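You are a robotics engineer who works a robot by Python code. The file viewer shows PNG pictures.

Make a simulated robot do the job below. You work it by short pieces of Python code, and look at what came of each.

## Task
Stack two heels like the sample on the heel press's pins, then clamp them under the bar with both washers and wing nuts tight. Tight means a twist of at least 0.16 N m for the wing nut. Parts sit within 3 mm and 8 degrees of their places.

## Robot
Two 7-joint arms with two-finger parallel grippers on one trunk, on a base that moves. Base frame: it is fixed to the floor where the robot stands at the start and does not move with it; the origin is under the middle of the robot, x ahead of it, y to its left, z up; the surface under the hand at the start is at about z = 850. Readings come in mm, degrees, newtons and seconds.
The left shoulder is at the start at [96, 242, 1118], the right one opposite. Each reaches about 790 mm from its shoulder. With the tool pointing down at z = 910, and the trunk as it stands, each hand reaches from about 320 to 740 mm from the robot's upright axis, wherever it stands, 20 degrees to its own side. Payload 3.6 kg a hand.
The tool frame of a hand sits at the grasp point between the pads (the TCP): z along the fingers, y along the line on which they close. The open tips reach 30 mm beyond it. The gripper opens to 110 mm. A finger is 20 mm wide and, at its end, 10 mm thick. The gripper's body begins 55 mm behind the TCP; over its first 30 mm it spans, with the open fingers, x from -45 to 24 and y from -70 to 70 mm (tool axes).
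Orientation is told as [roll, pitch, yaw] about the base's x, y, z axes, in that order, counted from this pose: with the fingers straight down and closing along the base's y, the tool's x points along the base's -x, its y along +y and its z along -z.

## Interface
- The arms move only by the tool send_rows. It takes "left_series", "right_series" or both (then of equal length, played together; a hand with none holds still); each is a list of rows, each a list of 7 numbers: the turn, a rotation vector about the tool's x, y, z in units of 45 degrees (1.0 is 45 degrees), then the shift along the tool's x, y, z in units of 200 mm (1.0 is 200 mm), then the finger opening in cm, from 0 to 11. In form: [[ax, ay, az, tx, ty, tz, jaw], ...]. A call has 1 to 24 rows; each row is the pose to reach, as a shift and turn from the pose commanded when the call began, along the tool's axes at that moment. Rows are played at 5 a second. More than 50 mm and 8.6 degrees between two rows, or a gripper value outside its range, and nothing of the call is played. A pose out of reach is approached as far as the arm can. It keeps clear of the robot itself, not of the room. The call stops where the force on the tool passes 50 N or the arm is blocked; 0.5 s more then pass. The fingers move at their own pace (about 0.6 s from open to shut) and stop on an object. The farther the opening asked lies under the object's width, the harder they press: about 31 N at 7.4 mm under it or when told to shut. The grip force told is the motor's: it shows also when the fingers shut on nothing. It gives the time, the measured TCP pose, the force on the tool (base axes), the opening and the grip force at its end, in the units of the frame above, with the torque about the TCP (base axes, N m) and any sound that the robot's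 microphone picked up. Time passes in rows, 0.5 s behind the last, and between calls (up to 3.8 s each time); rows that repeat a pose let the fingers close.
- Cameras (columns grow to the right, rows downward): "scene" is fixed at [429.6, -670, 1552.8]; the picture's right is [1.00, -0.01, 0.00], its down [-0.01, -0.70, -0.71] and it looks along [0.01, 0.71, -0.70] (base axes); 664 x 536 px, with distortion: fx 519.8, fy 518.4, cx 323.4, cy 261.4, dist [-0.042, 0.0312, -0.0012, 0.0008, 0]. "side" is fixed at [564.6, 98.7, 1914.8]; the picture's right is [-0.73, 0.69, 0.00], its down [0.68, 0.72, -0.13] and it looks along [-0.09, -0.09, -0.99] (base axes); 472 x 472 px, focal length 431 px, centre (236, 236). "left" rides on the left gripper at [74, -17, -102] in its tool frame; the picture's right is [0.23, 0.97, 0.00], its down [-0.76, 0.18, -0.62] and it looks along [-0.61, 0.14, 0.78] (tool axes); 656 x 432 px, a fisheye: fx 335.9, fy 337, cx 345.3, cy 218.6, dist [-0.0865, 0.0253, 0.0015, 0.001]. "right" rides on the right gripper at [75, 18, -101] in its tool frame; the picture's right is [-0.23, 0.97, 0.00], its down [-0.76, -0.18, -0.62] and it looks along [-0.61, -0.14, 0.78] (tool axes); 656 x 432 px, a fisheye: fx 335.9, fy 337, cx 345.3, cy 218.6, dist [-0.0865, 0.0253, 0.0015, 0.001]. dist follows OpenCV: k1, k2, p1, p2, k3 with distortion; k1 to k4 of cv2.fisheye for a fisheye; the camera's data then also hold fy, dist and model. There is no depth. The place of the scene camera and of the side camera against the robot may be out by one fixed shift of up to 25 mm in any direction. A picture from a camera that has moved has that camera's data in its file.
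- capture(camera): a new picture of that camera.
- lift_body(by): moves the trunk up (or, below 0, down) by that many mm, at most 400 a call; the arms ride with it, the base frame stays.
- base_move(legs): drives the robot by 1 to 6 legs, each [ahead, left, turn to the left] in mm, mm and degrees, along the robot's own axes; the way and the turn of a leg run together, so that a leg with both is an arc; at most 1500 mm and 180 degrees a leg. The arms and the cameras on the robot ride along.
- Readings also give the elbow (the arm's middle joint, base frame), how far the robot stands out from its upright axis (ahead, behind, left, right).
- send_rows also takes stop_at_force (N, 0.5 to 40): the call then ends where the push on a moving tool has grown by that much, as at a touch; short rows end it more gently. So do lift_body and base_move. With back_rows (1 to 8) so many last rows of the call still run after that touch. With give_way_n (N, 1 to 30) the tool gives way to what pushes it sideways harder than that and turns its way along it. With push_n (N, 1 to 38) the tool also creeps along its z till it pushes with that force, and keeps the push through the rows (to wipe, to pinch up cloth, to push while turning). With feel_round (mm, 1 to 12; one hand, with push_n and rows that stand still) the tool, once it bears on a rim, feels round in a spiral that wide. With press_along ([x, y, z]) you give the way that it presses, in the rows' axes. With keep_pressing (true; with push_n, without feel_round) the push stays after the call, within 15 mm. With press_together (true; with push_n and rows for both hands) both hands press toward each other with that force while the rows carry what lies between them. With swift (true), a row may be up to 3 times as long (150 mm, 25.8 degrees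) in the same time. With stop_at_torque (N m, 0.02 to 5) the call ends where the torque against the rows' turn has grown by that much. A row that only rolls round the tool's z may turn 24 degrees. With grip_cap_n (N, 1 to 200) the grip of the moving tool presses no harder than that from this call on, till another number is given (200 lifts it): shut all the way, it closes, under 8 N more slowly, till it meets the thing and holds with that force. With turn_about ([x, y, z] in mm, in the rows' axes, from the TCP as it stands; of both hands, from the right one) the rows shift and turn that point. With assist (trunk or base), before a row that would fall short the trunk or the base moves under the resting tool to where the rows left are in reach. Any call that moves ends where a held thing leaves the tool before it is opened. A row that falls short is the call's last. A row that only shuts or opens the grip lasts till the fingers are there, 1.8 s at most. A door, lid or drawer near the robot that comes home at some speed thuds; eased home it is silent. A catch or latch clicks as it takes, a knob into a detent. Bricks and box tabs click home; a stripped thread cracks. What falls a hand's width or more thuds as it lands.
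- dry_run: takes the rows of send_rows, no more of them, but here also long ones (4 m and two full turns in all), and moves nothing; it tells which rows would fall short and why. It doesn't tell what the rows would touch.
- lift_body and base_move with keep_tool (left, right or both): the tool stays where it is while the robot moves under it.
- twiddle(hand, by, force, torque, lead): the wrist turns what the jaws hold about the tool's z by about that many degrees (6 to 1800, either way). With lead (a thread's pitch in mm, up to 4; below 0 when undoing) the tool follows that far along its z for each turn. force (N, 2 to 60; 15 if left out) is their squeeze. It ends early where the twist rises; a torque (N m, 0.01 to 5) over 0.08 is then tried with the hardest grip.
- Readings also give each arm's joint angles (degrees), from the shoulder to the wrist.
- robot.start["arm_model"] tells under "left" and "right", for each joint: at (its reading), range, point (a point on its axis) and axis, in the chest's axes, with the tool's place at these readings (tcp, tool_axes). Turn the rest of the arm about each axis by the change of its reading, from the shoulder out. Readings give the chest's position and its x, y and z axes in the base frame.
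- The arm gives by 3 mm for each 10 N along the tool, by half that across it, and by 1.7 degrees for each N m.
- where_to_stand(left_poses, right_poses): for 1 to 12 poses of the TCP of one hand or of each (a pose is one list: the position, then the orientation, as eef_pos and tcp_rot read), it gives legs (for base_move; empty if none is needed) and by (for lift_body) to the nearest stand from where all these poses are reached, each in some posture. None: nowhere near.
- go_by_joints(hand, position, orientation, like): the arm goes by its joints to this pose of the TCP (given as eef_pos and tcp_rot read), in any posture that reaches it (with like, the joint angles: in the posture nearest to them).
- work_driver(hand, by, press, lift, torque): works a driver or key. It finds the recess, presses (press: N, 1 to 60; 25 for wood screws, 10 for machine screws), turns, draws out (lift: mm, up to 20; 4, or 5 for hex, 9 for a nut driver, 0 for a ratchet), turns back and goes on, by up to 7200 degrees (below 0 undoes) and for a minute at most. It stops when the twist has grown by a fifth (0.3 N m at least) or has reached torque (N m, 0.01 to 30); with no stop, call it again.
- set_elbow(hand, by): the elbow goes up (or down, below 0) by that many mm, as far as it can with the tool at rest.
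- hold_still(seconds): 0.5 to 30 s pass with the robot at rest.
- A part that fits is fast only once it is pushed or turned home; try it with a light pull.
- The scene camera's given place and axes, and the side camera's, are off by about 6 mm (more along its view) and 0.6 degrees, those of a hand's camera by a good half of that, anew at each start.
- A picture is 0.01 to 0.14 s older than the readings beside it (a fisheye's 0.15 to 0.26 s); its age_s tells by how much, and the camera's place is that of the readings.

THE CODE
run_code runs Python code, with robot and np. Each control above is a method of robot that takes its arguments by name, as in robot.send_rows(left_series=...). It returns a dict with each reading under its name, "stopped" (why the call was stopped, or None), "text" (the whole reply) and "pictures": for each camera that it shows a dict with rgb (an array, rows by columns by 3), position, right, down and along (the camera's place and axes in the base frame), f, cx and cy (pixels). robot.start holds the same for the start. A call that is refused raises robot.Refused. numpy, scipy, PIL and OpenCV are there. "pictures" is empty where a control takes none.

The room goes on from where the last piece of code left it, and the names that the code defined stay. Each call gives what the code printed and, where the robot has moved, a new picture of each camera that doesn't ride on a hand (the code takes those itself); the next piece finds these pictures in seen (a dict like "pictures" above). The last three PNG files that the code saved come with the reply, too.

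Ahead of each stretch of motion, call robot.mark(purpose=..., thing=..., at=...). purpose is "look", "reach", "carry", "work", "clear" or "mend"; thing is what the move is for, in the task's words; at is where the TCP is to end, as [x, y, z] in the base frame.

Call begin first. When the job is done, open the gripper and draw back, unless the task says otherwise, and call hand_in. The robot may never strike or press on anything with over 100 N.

Request:
begin()

```text
The code runs in /workdir/runs/start0.
time_s: 0.0
left_eef_pos: [375.5, 290.7, 1077.9]
left_tcp_rot: [0.0, 0.1, 0.1]
left_wrist_force: [-0.6, -0.4, 0.3]
left_moment: [-0.01, 0.0, 0.01]
left_width: 110.0
left_grip_force: 0.1
left_joint angles: [127.9, 68.5, -86.7, 126.9, 163.9, -133.6, 111.5]
left_elbow: [224.4, 521.0, 1178.0]
right_eef_pos: [407.4, -64.8, 1172.3]
right_tcp_rot: [0.0, 0.2, 0.1]
right_wrist_force: [0.3, -0.6, 0.1]
right_moment: [-0.02, 0.02, 0.02]
right_width: 110.2
right_grip_force: 0.0
right_joint angles: [142.8, 23.3, -92.7, 99.5, -91.5, 119.5, -143.0]
right_elbow: [323.7, -340.6, 1312.2]
trunk travel left (down, up): [-235.0, 528.0]
robot x, y, heading: [2.1, -1.4, -0.2]
stands out: [464.0, 272.0, 587.0, 397.0]
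chest position: [76.2, -1.0, 1121.4]
chest axes: [[0.9771, 0.0, -0.2126], [0.0, 1.0, -0.0001], [0.2126, 0.0001, 0.9771]]
at 0 s; pictures: scene, side
```

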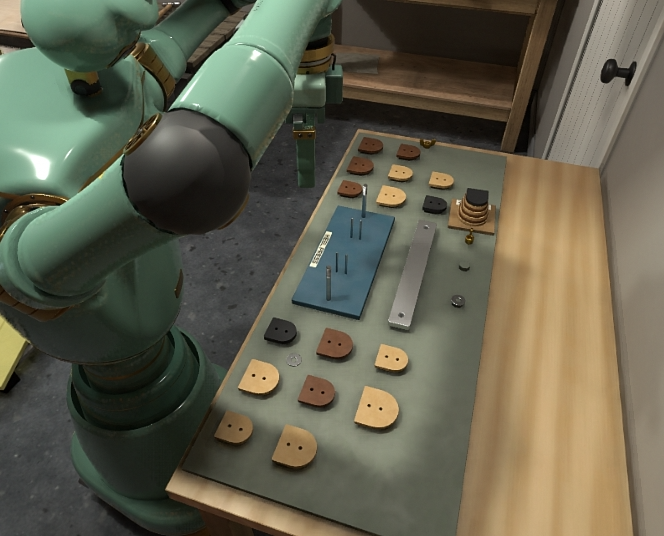

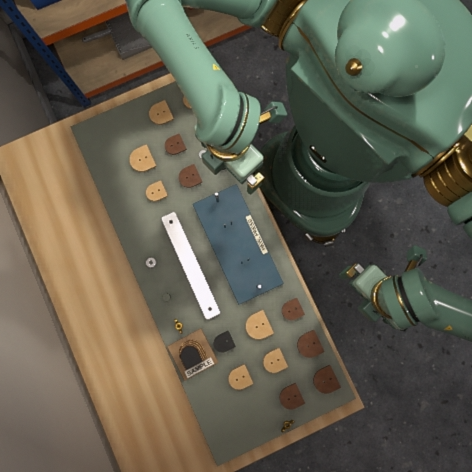

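```python
import numpy as np, cv2, os, json
from PIL import Image
print(robot.start.keys())
print(robot.start['arm_model'])
P={}
for c in ['scene','side','left','right']:
    r=robot.capture(camera=c)
    P[c]=r['pictures'][c]
    print(c,{k:v for k,v in P[c].items() if k!='rgb'})
def save(name,img,box=None,s=1):
    if box is not None:
        img=img[box[1]:box[3],box[0]:box[2]]
    if s!=1: img=cv2.resize(img,None,fx=s,fy=s,interpolation=cv2.INTER_CUBIC)
    Image.fromarray(np.ascontiguousarray(img)).save(name)
save('l.png',P['left']['rgb'],s=2)
save('r.png',P['right']['rgb'],s=2)
save('sc.png',P['scene']['rgb'],(280,120,520,340),5)
print(os.getcwd())
```

```text
dict_keys(['stopped', 'text', 'time_s', 'left_eef_pos', 'left_tcp_rot', 'left_wrist_force', 'left_moment', 'left_width', 'left_grip_force', 'left_joint angles', 'left_elbow', 'right_eef_pos', 'right_tcp_rot', 'right_wrist_force', 'right_moment', 'right_width', 'right_grip_force', 'right_joint angles', 'right_elbow', 'trunk travel left (down, up)', 'robot x, y, heading', 'stands out', 'chest position', 'chest axes', 'pictures', 'arm_model'])
{'left': {'at': [127.87, 68.51, -86.73, 126.9, 163.86, -133.62, 111.52], 'range': [[-66.0, 170.0], [-23.0, 147.0], [-147.0, 147.0], [2.0, 144.0], [-164.0, 164.0], [-164.0, 164.0], [-172.0, 172.0]], 'point': [[19.3, 173.5, 0.2], [19.3, 241.6, 0.2], [46.4, 328.7, 21.3], [129.9, 521.2, 88.4], [184.3, 458.1, 137.3], [259.6, 291.4, 207.3], [271.3, 291.4, 153.5]], 'axis': [[0.0, -1.0, -0.0001], [-0.6143, -0.0001, 0.7891], [-0.2891, -0.9304, -0.2252], [0.6552, -0.0208, -0.7552], [-0.3846, 0.8512, -0.3571], [-0.8939, 0.3168, 0.3172], [-0.2128, 0.0, 0.9771]], 'slides': [False, False, False, False, False, False, False], 'tcp': [300.0, 291.4, 21.6], 'tool_axes': [[-0.9771, -0.001, -0.2128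], [-0.001, 1.0, -0.0002], [0.2128, 0.0, -0.9771]]}, 'right': {'at': [142.83, 23.35, -92.75, 99.53, -91.54, 119.51, -142.95], 'range': [[-66.0, 170.0], [-23.0, 147.0], [-147.0, 147.0], [2.0, 144.0], [-164.0, 164.0], [-164.0, 164.0], [-172.0, 172.0]], 'point': [[19.4, -173.8, 0.1], [19.4, -241.8, 0.1], [71.2, -278.9, 68.6], [200.4, -338.8, 236.8], [234.4, -256.3, 274.2], [270.0, -66.4, 305.8], [281.6, -66.4, 252.1]], 'axis': [[0.0, -1.0, -0.0001], [0.7971, 0.0001, -0.6038], [0.5544, -0.3964, 0.7318], [-0.7848, 0.0439, 0.6182], [0.1816, 0.97, 0.1616], [-0.4039, 0.6911, -0.5994], [0.2122, 0.0003, -0.9772]], 'slides': [False, False, False, False, False, False, False], 'tcp': [310.3, -66.3, 120.1], 'tool_axes': [[-0.9772, -0.0003, -0.2122], [-0.0004, 1.0, 0.0002], [0.2122, 0.0003, -0.9772]]}}
scene {'position': array([ 429.6, -670. , 1552.8]), 'right': array([ 0.9999, -0.0136,  0.    ]), 'down': array([-0.0095, -0.7027, -0.7114]), 'along': array([ 0.0096,  0.7113, -0.7028]), 'f': 519.8, 'cx': 323.4, 'cy': 261.4, 'fy': 518.4, 'dist': array([-0.042 ,  0.0312, -0.0012,  0.0008,  0.    ]), 'model': 'radial', 'age_s': 0.068}
side {'position': array([ 564.6,   98.7, 1914.8]), 'right': array([-0.7276,  0.686 ,  0.    ]), 'down': array([ 0.6806,  0.7218, -0.1259]), 'along': array([-0.0864, -0.0916, -0.992 ]), 'f': 430.9, 'cx': 236.0, 'cy': 236.0, 'age_s': 0.072}
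left {'position': array([ 302.4,  274.9, 1180. ]), 'right': array([-2.291e-01,  9.734e-01,  2.000e-04]), 'down': array([0.7607, 0.1789, 0.624 ]), 'along': array([ 0.6074,  0.1431, -0.7814]), 'f': 335.9, 'cx': 345.3, 'cy': 218.6, 'fy': 337.0, 'dist': array([-0.0865,  0.0253,  0.0015,  0.001 ]), 'model': 'fisheye', 'age_s': 0.175}
right {'position': array([ 329.9,  -48.6, 1274.3]), 'right': array([2.278e-01, 9.737e-01, 1.000e-04]), 'down': array([ 0.7615, -0.1783,  0.6232]), 'along': array([ 0.6068, -0.1419, -0.782 ]), 'f': 335.9, 'cx': 345.3, 'cy': 218.6, 'fy': 337.0, 'dist': array([-0.0865,  0.0253,  0.0015,  0.001 ]), 'model': 'fisheye', 'age_s': 0.228}
/workdir/runs/start0
at 0 s; pictures: l.png, r.png, sc.png
```

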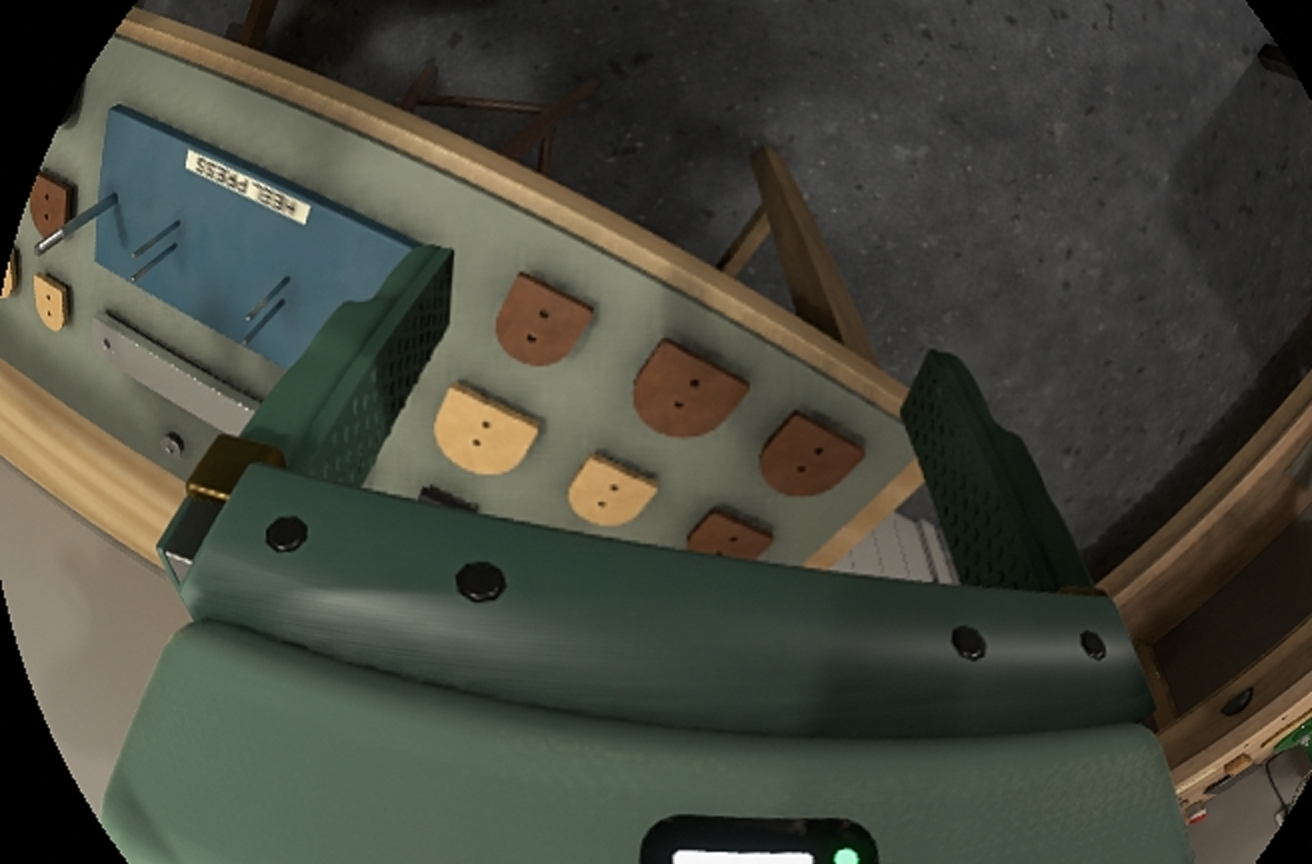

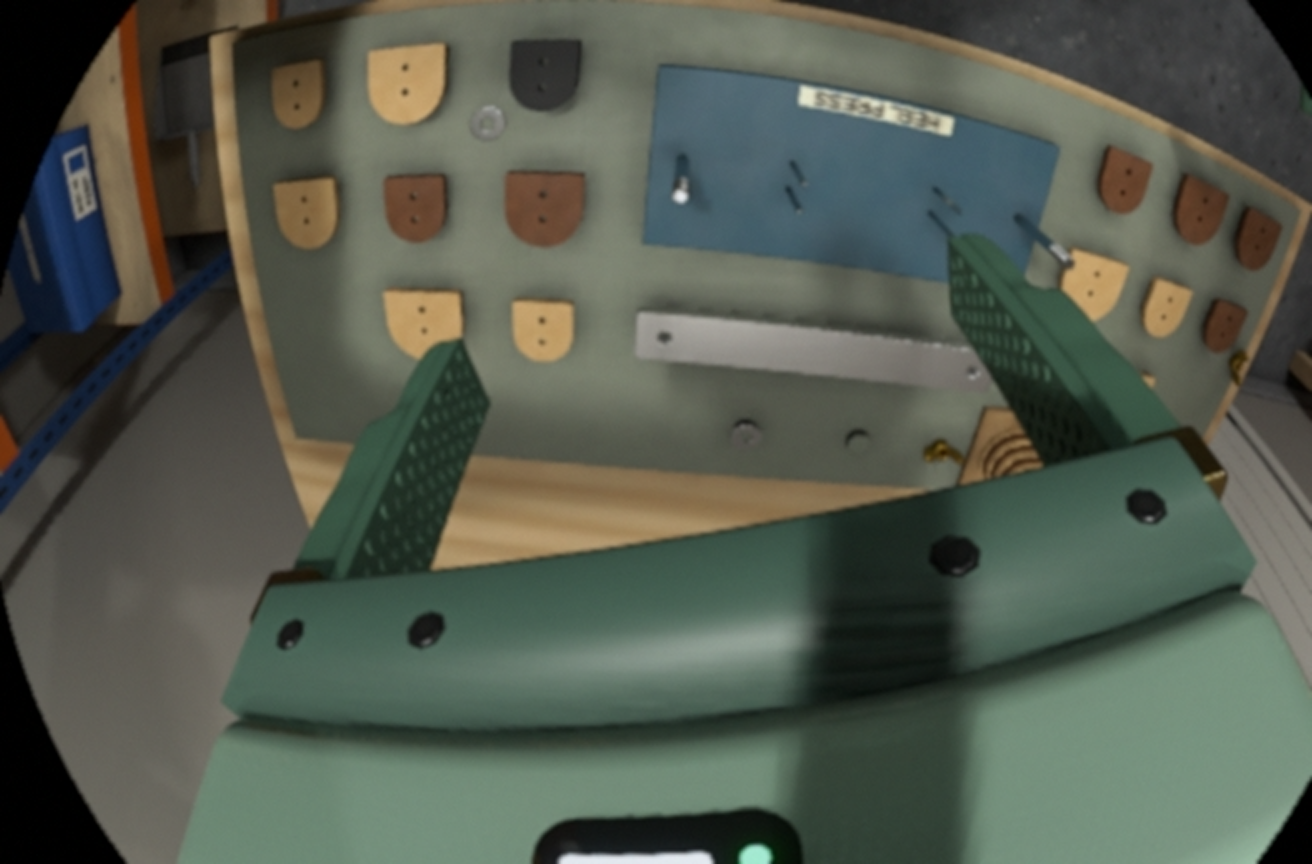

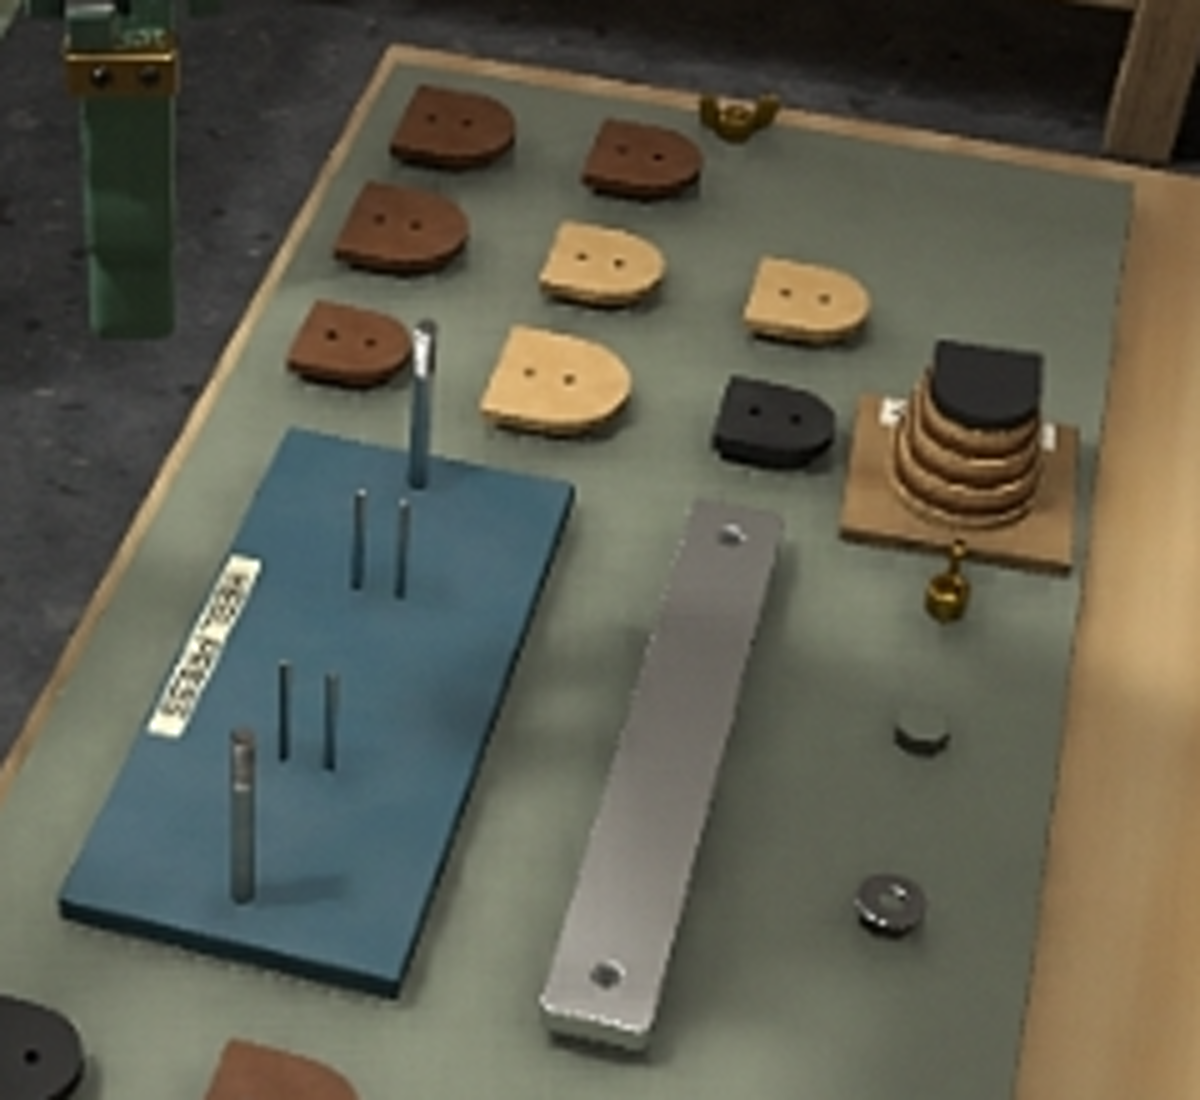

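```python
def avg(c,n=12):
    ims=[]
    for i in range(n):
        p=robot.capture(camera=c)['pictures'][c]
        ims.append(p['rgb'].astype(np.float32))
    p=dict(p); p['rgb']=np.clip(np.mean(ims,0)+.5,0,255).astype(np.uint8)
    return p
P0={c:avg(c) for c in ['scene','side','left','right']}
print(robot.capture(camera='side')['text'])
save('a.png',P0['scene']['rgb'],(435,175,510,255),14)
save('b.png',P0['side']['rgb'],(110,80,380,450),3.5)
save('c.png',P0['scene']['rgb'],(200,270,480,480),4.5)
```

```text
taken
at 0 s; pictures: a.png, b.png, c.png
```

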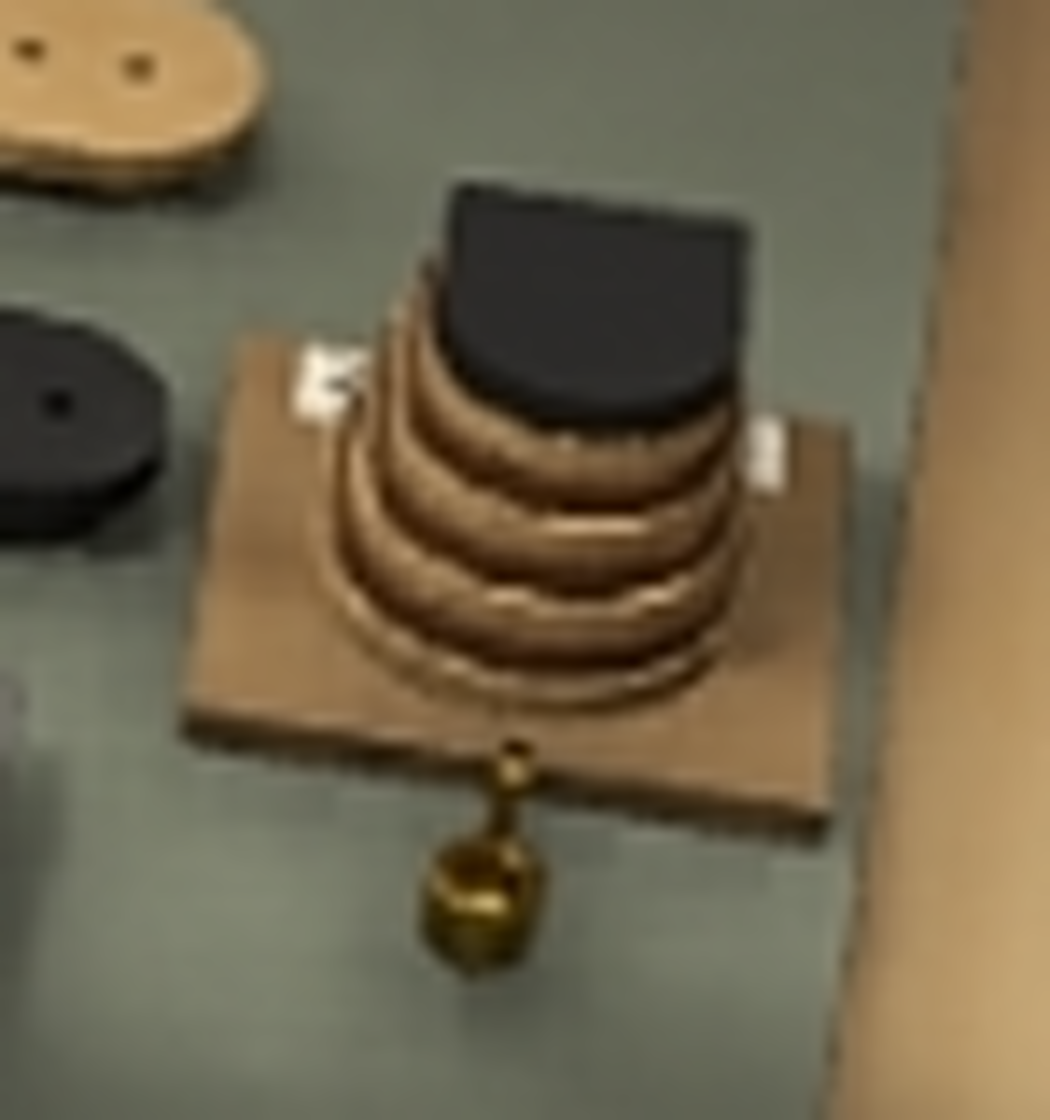

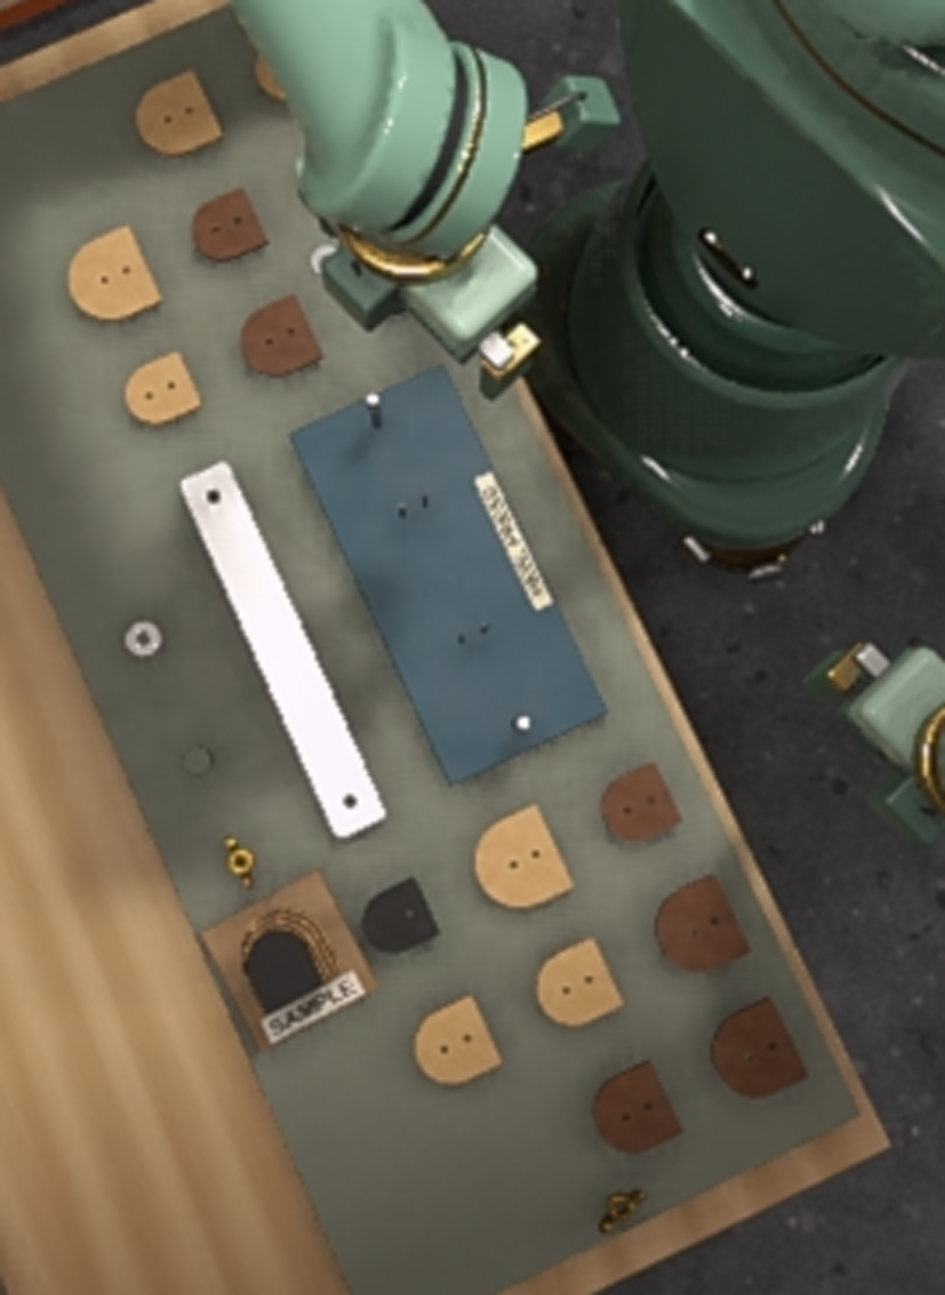

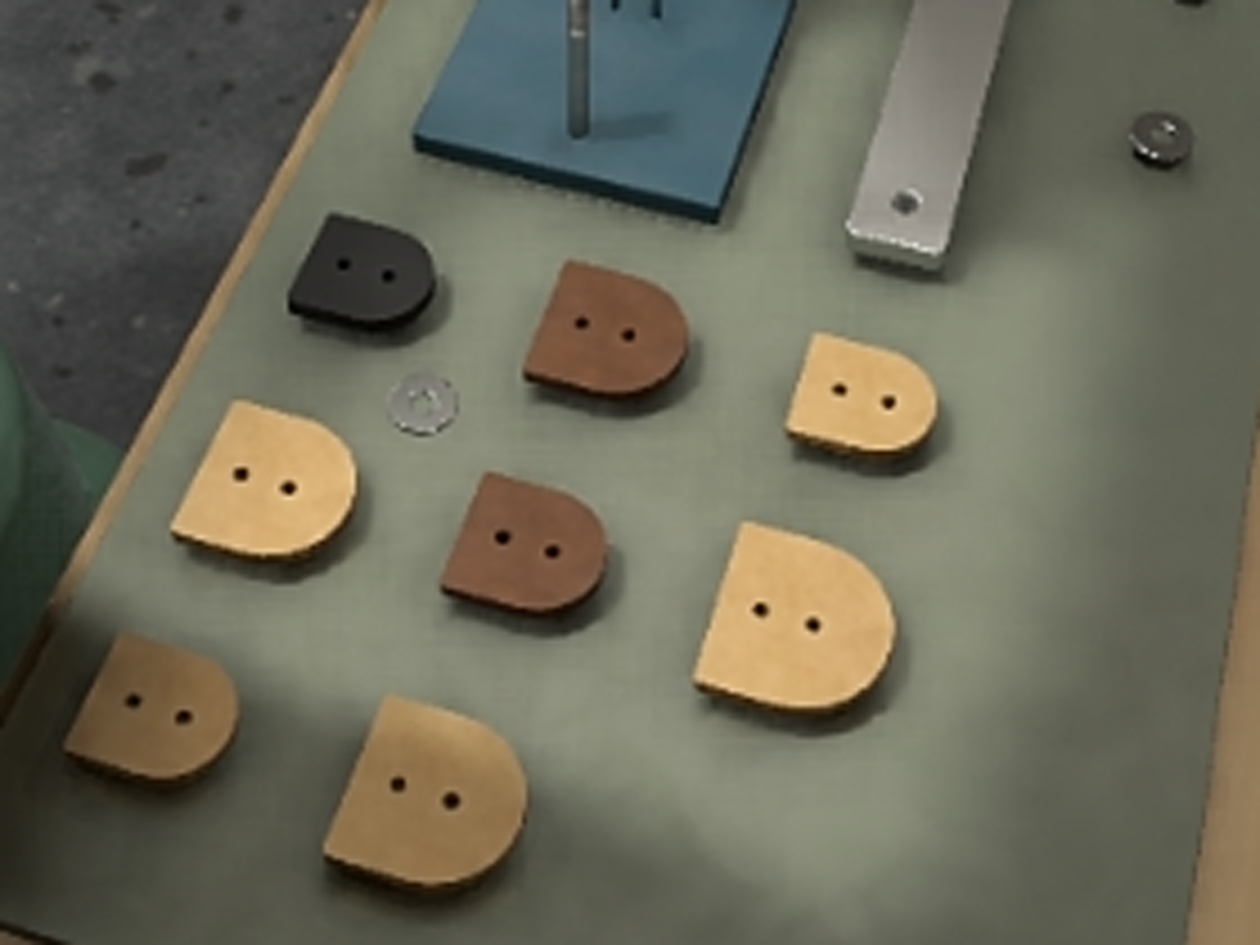

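```python
from scipy.spatial.transform import Rotation as Rot
from scipy.optimize import least_squares
from scipy import ndimage as ndi
def camR(p):
    R=np.array([p['right'],p['down'],p['along']],float)
    u,s,vt=np.linalg.svd(R); return u@vt
def proj_c(p,Xc):
    Xc=np.atleast_2d(Xc); m=p.get('model'); fy=p.get('fy',p['f'])
    if m=='fisheye':
        r=np.hypot(Xc[:,0],Xc[:,1]); th=np.arctan2(r,Xc[:,2]); k=p['dist']
        td=th*(1+k[0]*th**2+k[1]*th**4+k[2]*th**6+k[3]*th**8); s=td/np.maximum(r,1e-9)
        x=Xc[:,0]*s;y=Xc[:,1]*s
    else:
        x=Xc[:,0]/Xc[:,2];y=Xc[:,1]/Xc[:,2]
        if m=='radial':
            k1,k2,p1,p2,k3=p['dist'];r2=x*x+y*y;d=1+k1*r2+k2*r2**2+k3*r2**3
            x,y=x*d+2*p1*x*y+p2*(r2+2*x*x),y*d+p1*(r2+2*y*y)+2*p2*x*y
    return np.stack([p['f']*x+p['cx'],fy*y+p['cy']],1)
def proj(p,X):
    X=np.atleast_2d(np.array(X,float)); return proj_c(p,(X-p['position'])@camR(p).T)
def ray_c(p,uv):
    uv=np.atleast_2d(np.array(uv,float));m=p.get('model');fy=p.get('fy',p['f'])
    x=(uv[:,0]-p['cx'])/p['f'];y=(uv[:,1]-p['cy'])/fy
    if m=='fisheye':
        td=np.hypot(x,y);th=td.copy();k=p['dist']
        for i in range(30): th=td/(1+k[0]*th**2+k[1]*th**4+k[2]*th**6+k[3]*th**8)
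        s=np.sin(th)/np.maximum(td,1e-9); d=np.stack([x*s,y*s,np.cos(th)],1)
    else:
        if m=='radial':
            k1,k2,p1,p2,k3=p['dist'];x0,y0=x.copy(),y.copy()
            for i in range(20):
                r2=x*x+y*y;dd=1+k1*r2+k2*r2**2+k3*r2**3
                x,y=(x0-2*p1*x*y-p2*(r2+2*x*x))/dd,(y0-p1*(r2+2*y*y)-2*p2*x*y)/dd
        d=np.stack([x,y,np.ones_like(x)],1);d/=np.linalg.norm(d,axis=1)[:,None]
    return d
def ray(p,uv): return ray_c(p,uv)@camR(p)
def onz(p,uv,z):
    d=ray(p,uv);t=(z-p['position'][2])/d[:,2];return p['position']+d*t[:,None]
def ortho(p,z,c,w,h,res=0.5,yaw=0,img=None):
    # picture up = +x(rotated by yaw), picture left=+y
    a=np.radians(yaw);ex=np.array([np.cos(a),np.sin(a)]);ey=np.array([-np.sin(a),np.cos(a)])
    nu=int(w/res);nv=int(h/res)
    U,V=np.meshgrid((np.arange(nu)-(nu-1)/2)*res,(np.arange(nv)-(nv-1)/2)*res)
    XY=np.array(c[:2])+(-V[...,None])*ex+(-U[...,None])*ey
    X=np.concatenate([XY,np.full(U.shape+(1,),z)],-1)
    uv=proj(p,X.reshape(-1,3)).reshape(nv,nu,2).astype(np.float32)
    return cv2.remap(p['rgb'] if img is None else img,uv[...,0],uv[...,1],cv2.INTER_CUBIC),X
ims=[ortho(P0[c],860,(550,60),900,420,0.7,-17)[0] for c in ['scene','side','right','left']]
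save('a.png',np.vstack(ims[:2]));save('b.png',np.vstack(ims[2:]))
```

```text
at 0 s; pictures: a.png, b.png
```

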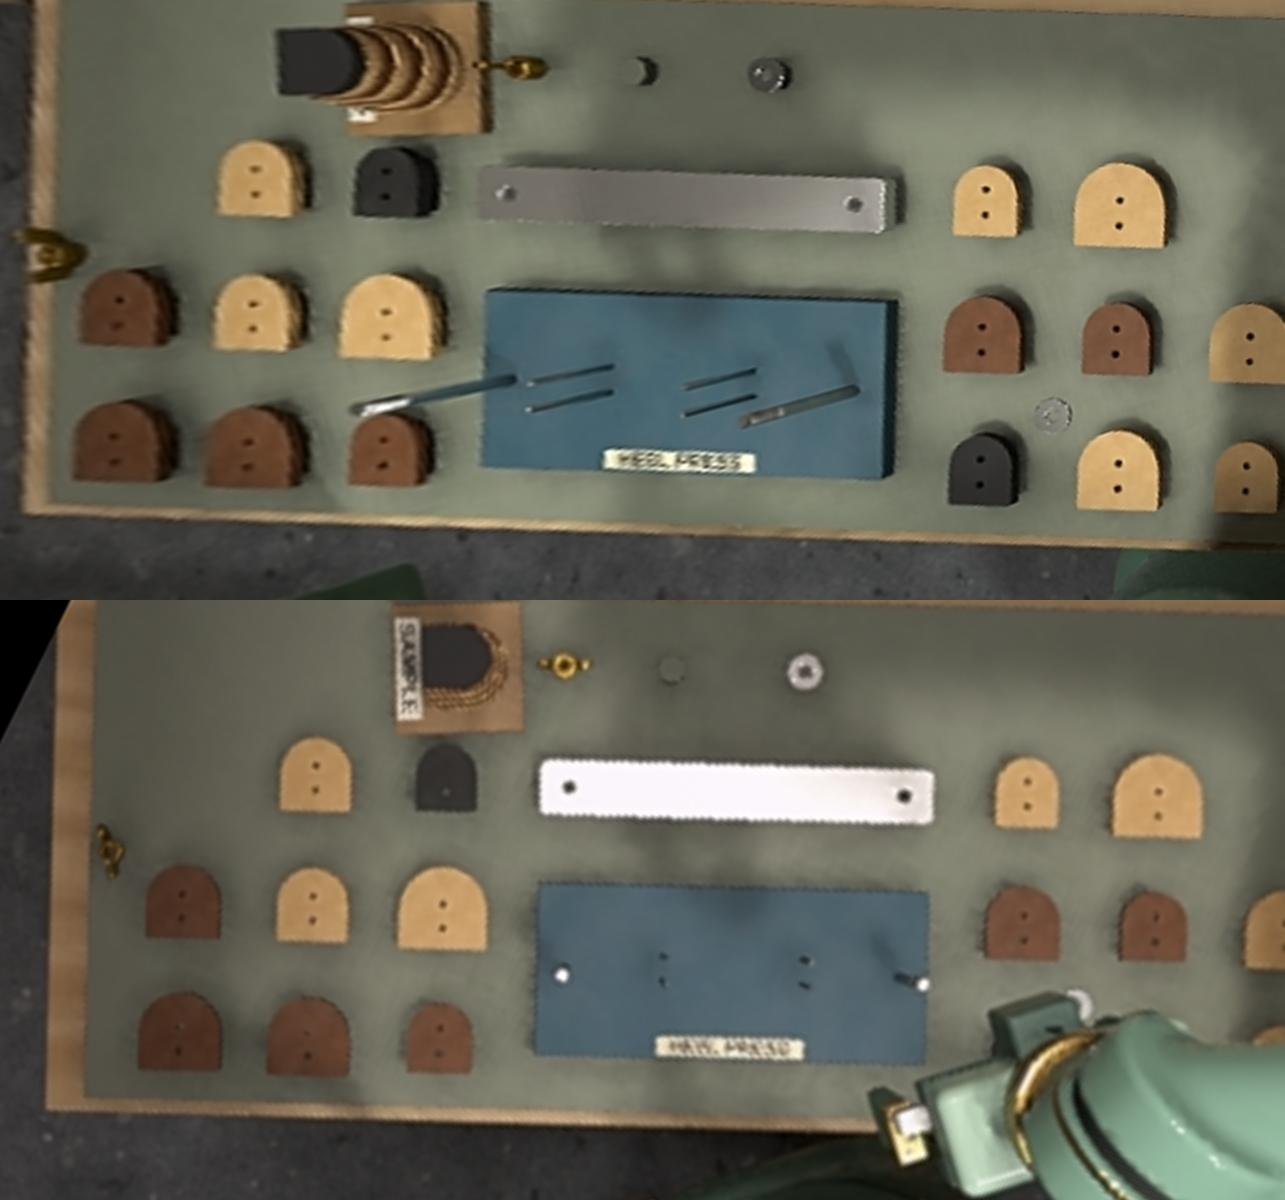

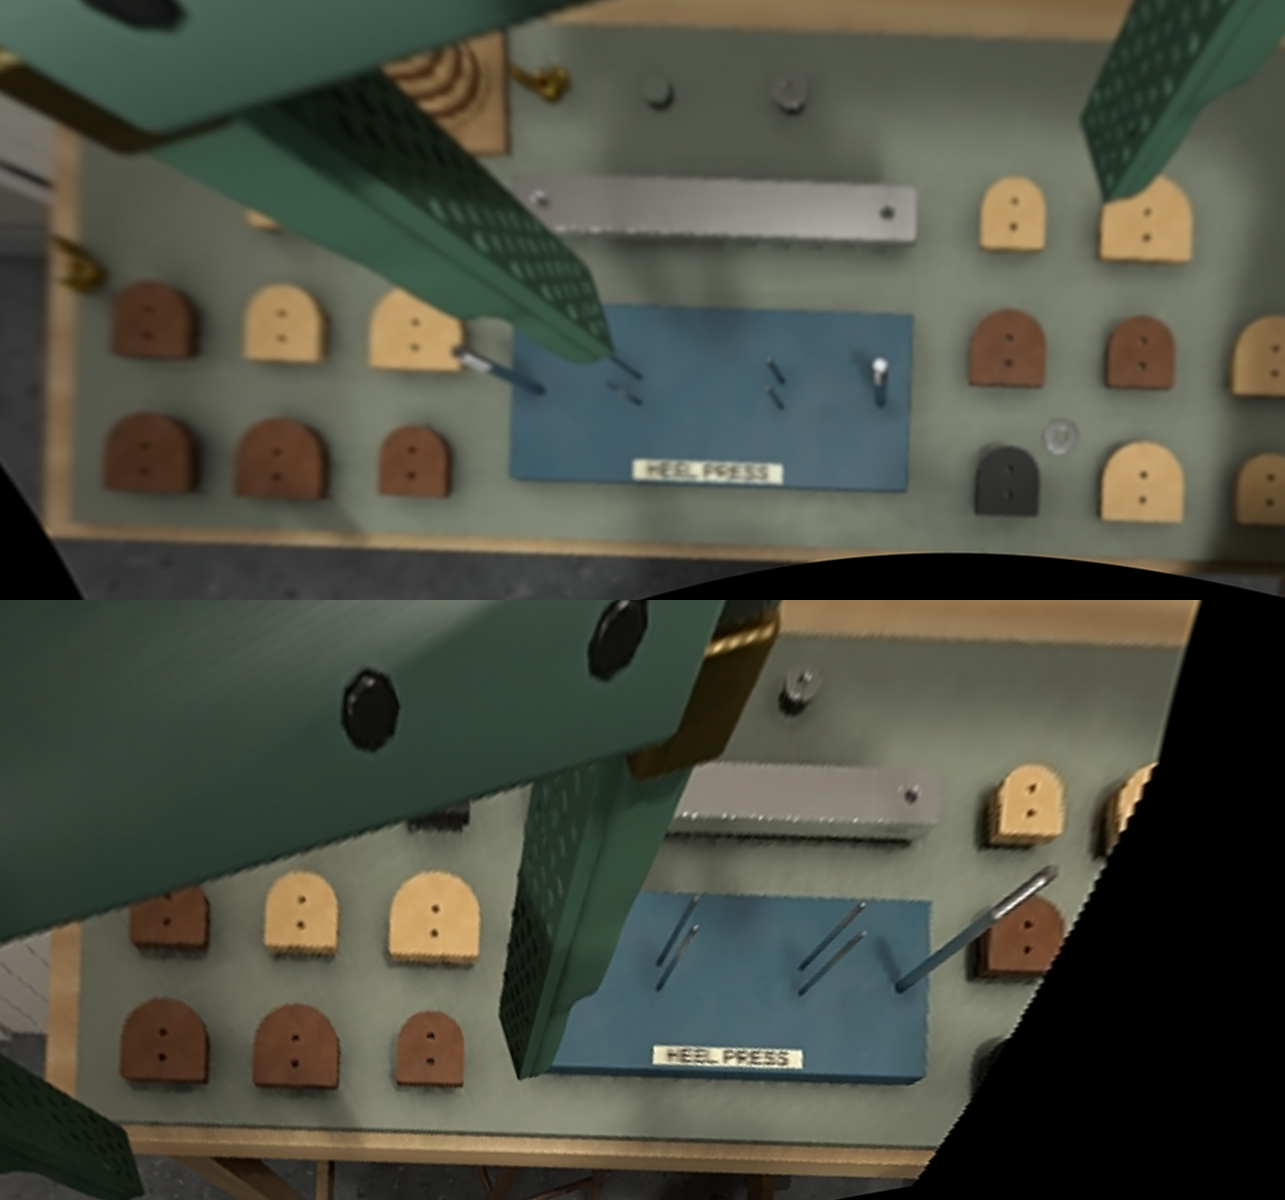

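```python
def o2w(u,v,c=(550,60),w=900,h=420,res=0.7,yaw=-17,z=860):
    a=np.radians(yaw);ex=np.array([np.cos(a),np.sin(a)]);ey=np.array([-np.sin(a),np.cos(a)])
    nu=int(w/res);nv=int(h/res)
    return np.r_[np.array(c)-(v-(nv-1)/2)*res*ex-(u-(nu-1)/2)*res*ey,z]
# far hole (f), near hole (n)
H={'scene':dict(L1=[(255,169),(255,194)],L2=[(386,171),(385,196)],L3=[(119,300),(118,325)],L4=[(253,304),(252,329)],L5=[(386,312),(385,337)],L6=[(114,437),(113,462)],L7=[(247,442),(246,467)],L8=[(384,440),(383,465)],
R1=[(986,189),(985,215)],R2=[(1120,200),(1119,226)],R3=[(982,327),(981,352)],R4=[(1116,329),(1115,354)],R5=[(1250,336),(1249,362)],R6=[(981,459),(980,485)],R7=[(1118,463),(1117,489)],R8=[(1246,466),(1245,491)]),
'side':dict(L1=[(316,165),(315,190)],L3=[(183,294),(182,319)],L4=[(312,296),(312,320)],L5=[(443,304),(442,328)],L7=[(307,433),(307,457)],L8=[(439,429),(438,454)],R1=[(1027,181),(1027,206)],R2=[(1158,192),(1158,216)],R3=[(1024,316),(1024,341)],R4=[(1155,317),(1154,342)]),
'right':dict(L3=[(149,310),(148,335)],L4=[(281,314),(281,339)],L5=[(415,322),(414,347)],L6=[(145,446),(144,471)],L7=[(277,452),(277,477)],L8=[(411,450),(411,475)],R1=[(1014,201),(1013,227)],R2=[(1147,212),(1146,238)],R3=[(1009,338),(1008,363)],R4=[(1141,340),(1141,366)],R6=[(1009,468),(1008,494)],R7=[(1143,475),(1142,500)]),
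'left':dict(L4=[(302,299),(300,325)],L5=[(435,308),(434,333)],L6=[(163,431),(162,457)],L7=[(295,438),(294,463)],L8=[(431,436),(430,461)],R1=[(1032,189),(1031,213)],R3=[(1028,324),(1026,349)])}
def blob(p,uv,r=2.5,dark=True,it=4):
    g=p['rgb'].astype(float).mean(2)
    uv=np.array(uv,float)
    n=int(np.ceil(r*2))+1
    for i in range(it):
        x0,y0=np.round(uv).astype(int)
        w=g[y0-n:y0+n+1,x0-n:x0+n+1]
        if w.shape!=(2*n+1,2*n+1): return uv,0
        X,Y=np.meshgrid(np.arange(x0-n,x0+n+1),np.arange(y0-n,y0+n+1))
        d=np.hypot(X-uv[0],Y-uv[1])
        bg=np.median(w[(d>r)&(d<r*1.5+0.5)])
        a=np.clip((bg-w) if dark else (w-bg),0,None)*np.clip(r+0.5-d,0,1)
        a=np.clip(a-0.15*a.max(),0,None)
        if a.sum()<=0: return uv,0
        uv=np.array([(a*X).sum(),(a*Y).sum()])/a.sum()
    return uv,a.max()/bg
OBS={c:{} for c in P0}
for c in H:
    for k,v in H[c].items():
        for j,s in enumerate('fn'):
            uv0=proj(P0[c],o2w(*v[j]))[0]
            uv,q=blob(P0[c],uv0,{'scene':2.6,'side':2,'right':2.8,'left':3.2}[c])
            OBS[c][k+s]=uv
            if np.linalg.norm(uv-uv0)>0.8 or q<0.1: print(c,k,s,(uv-uv0).round(2),round(q,2))
save('a.png',P0['left']['rgb'],(0,40,240,240),5)
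save('b.png',P0['right']['rgb'],(310,20,560,240),5)
save('c.png',P0['scene']['rgb'],(280,170,480,340),6)
```

```text
right R4 f [-1.2   0.21] 0.27
right R4 n [-0.53  0.78] 0.3
right R6 f [-1.11  0.07] 0.28
right R6 n [-1.35 -0.03] 0.26
at 0 s; pictures: a.png, b.png, c.png
```

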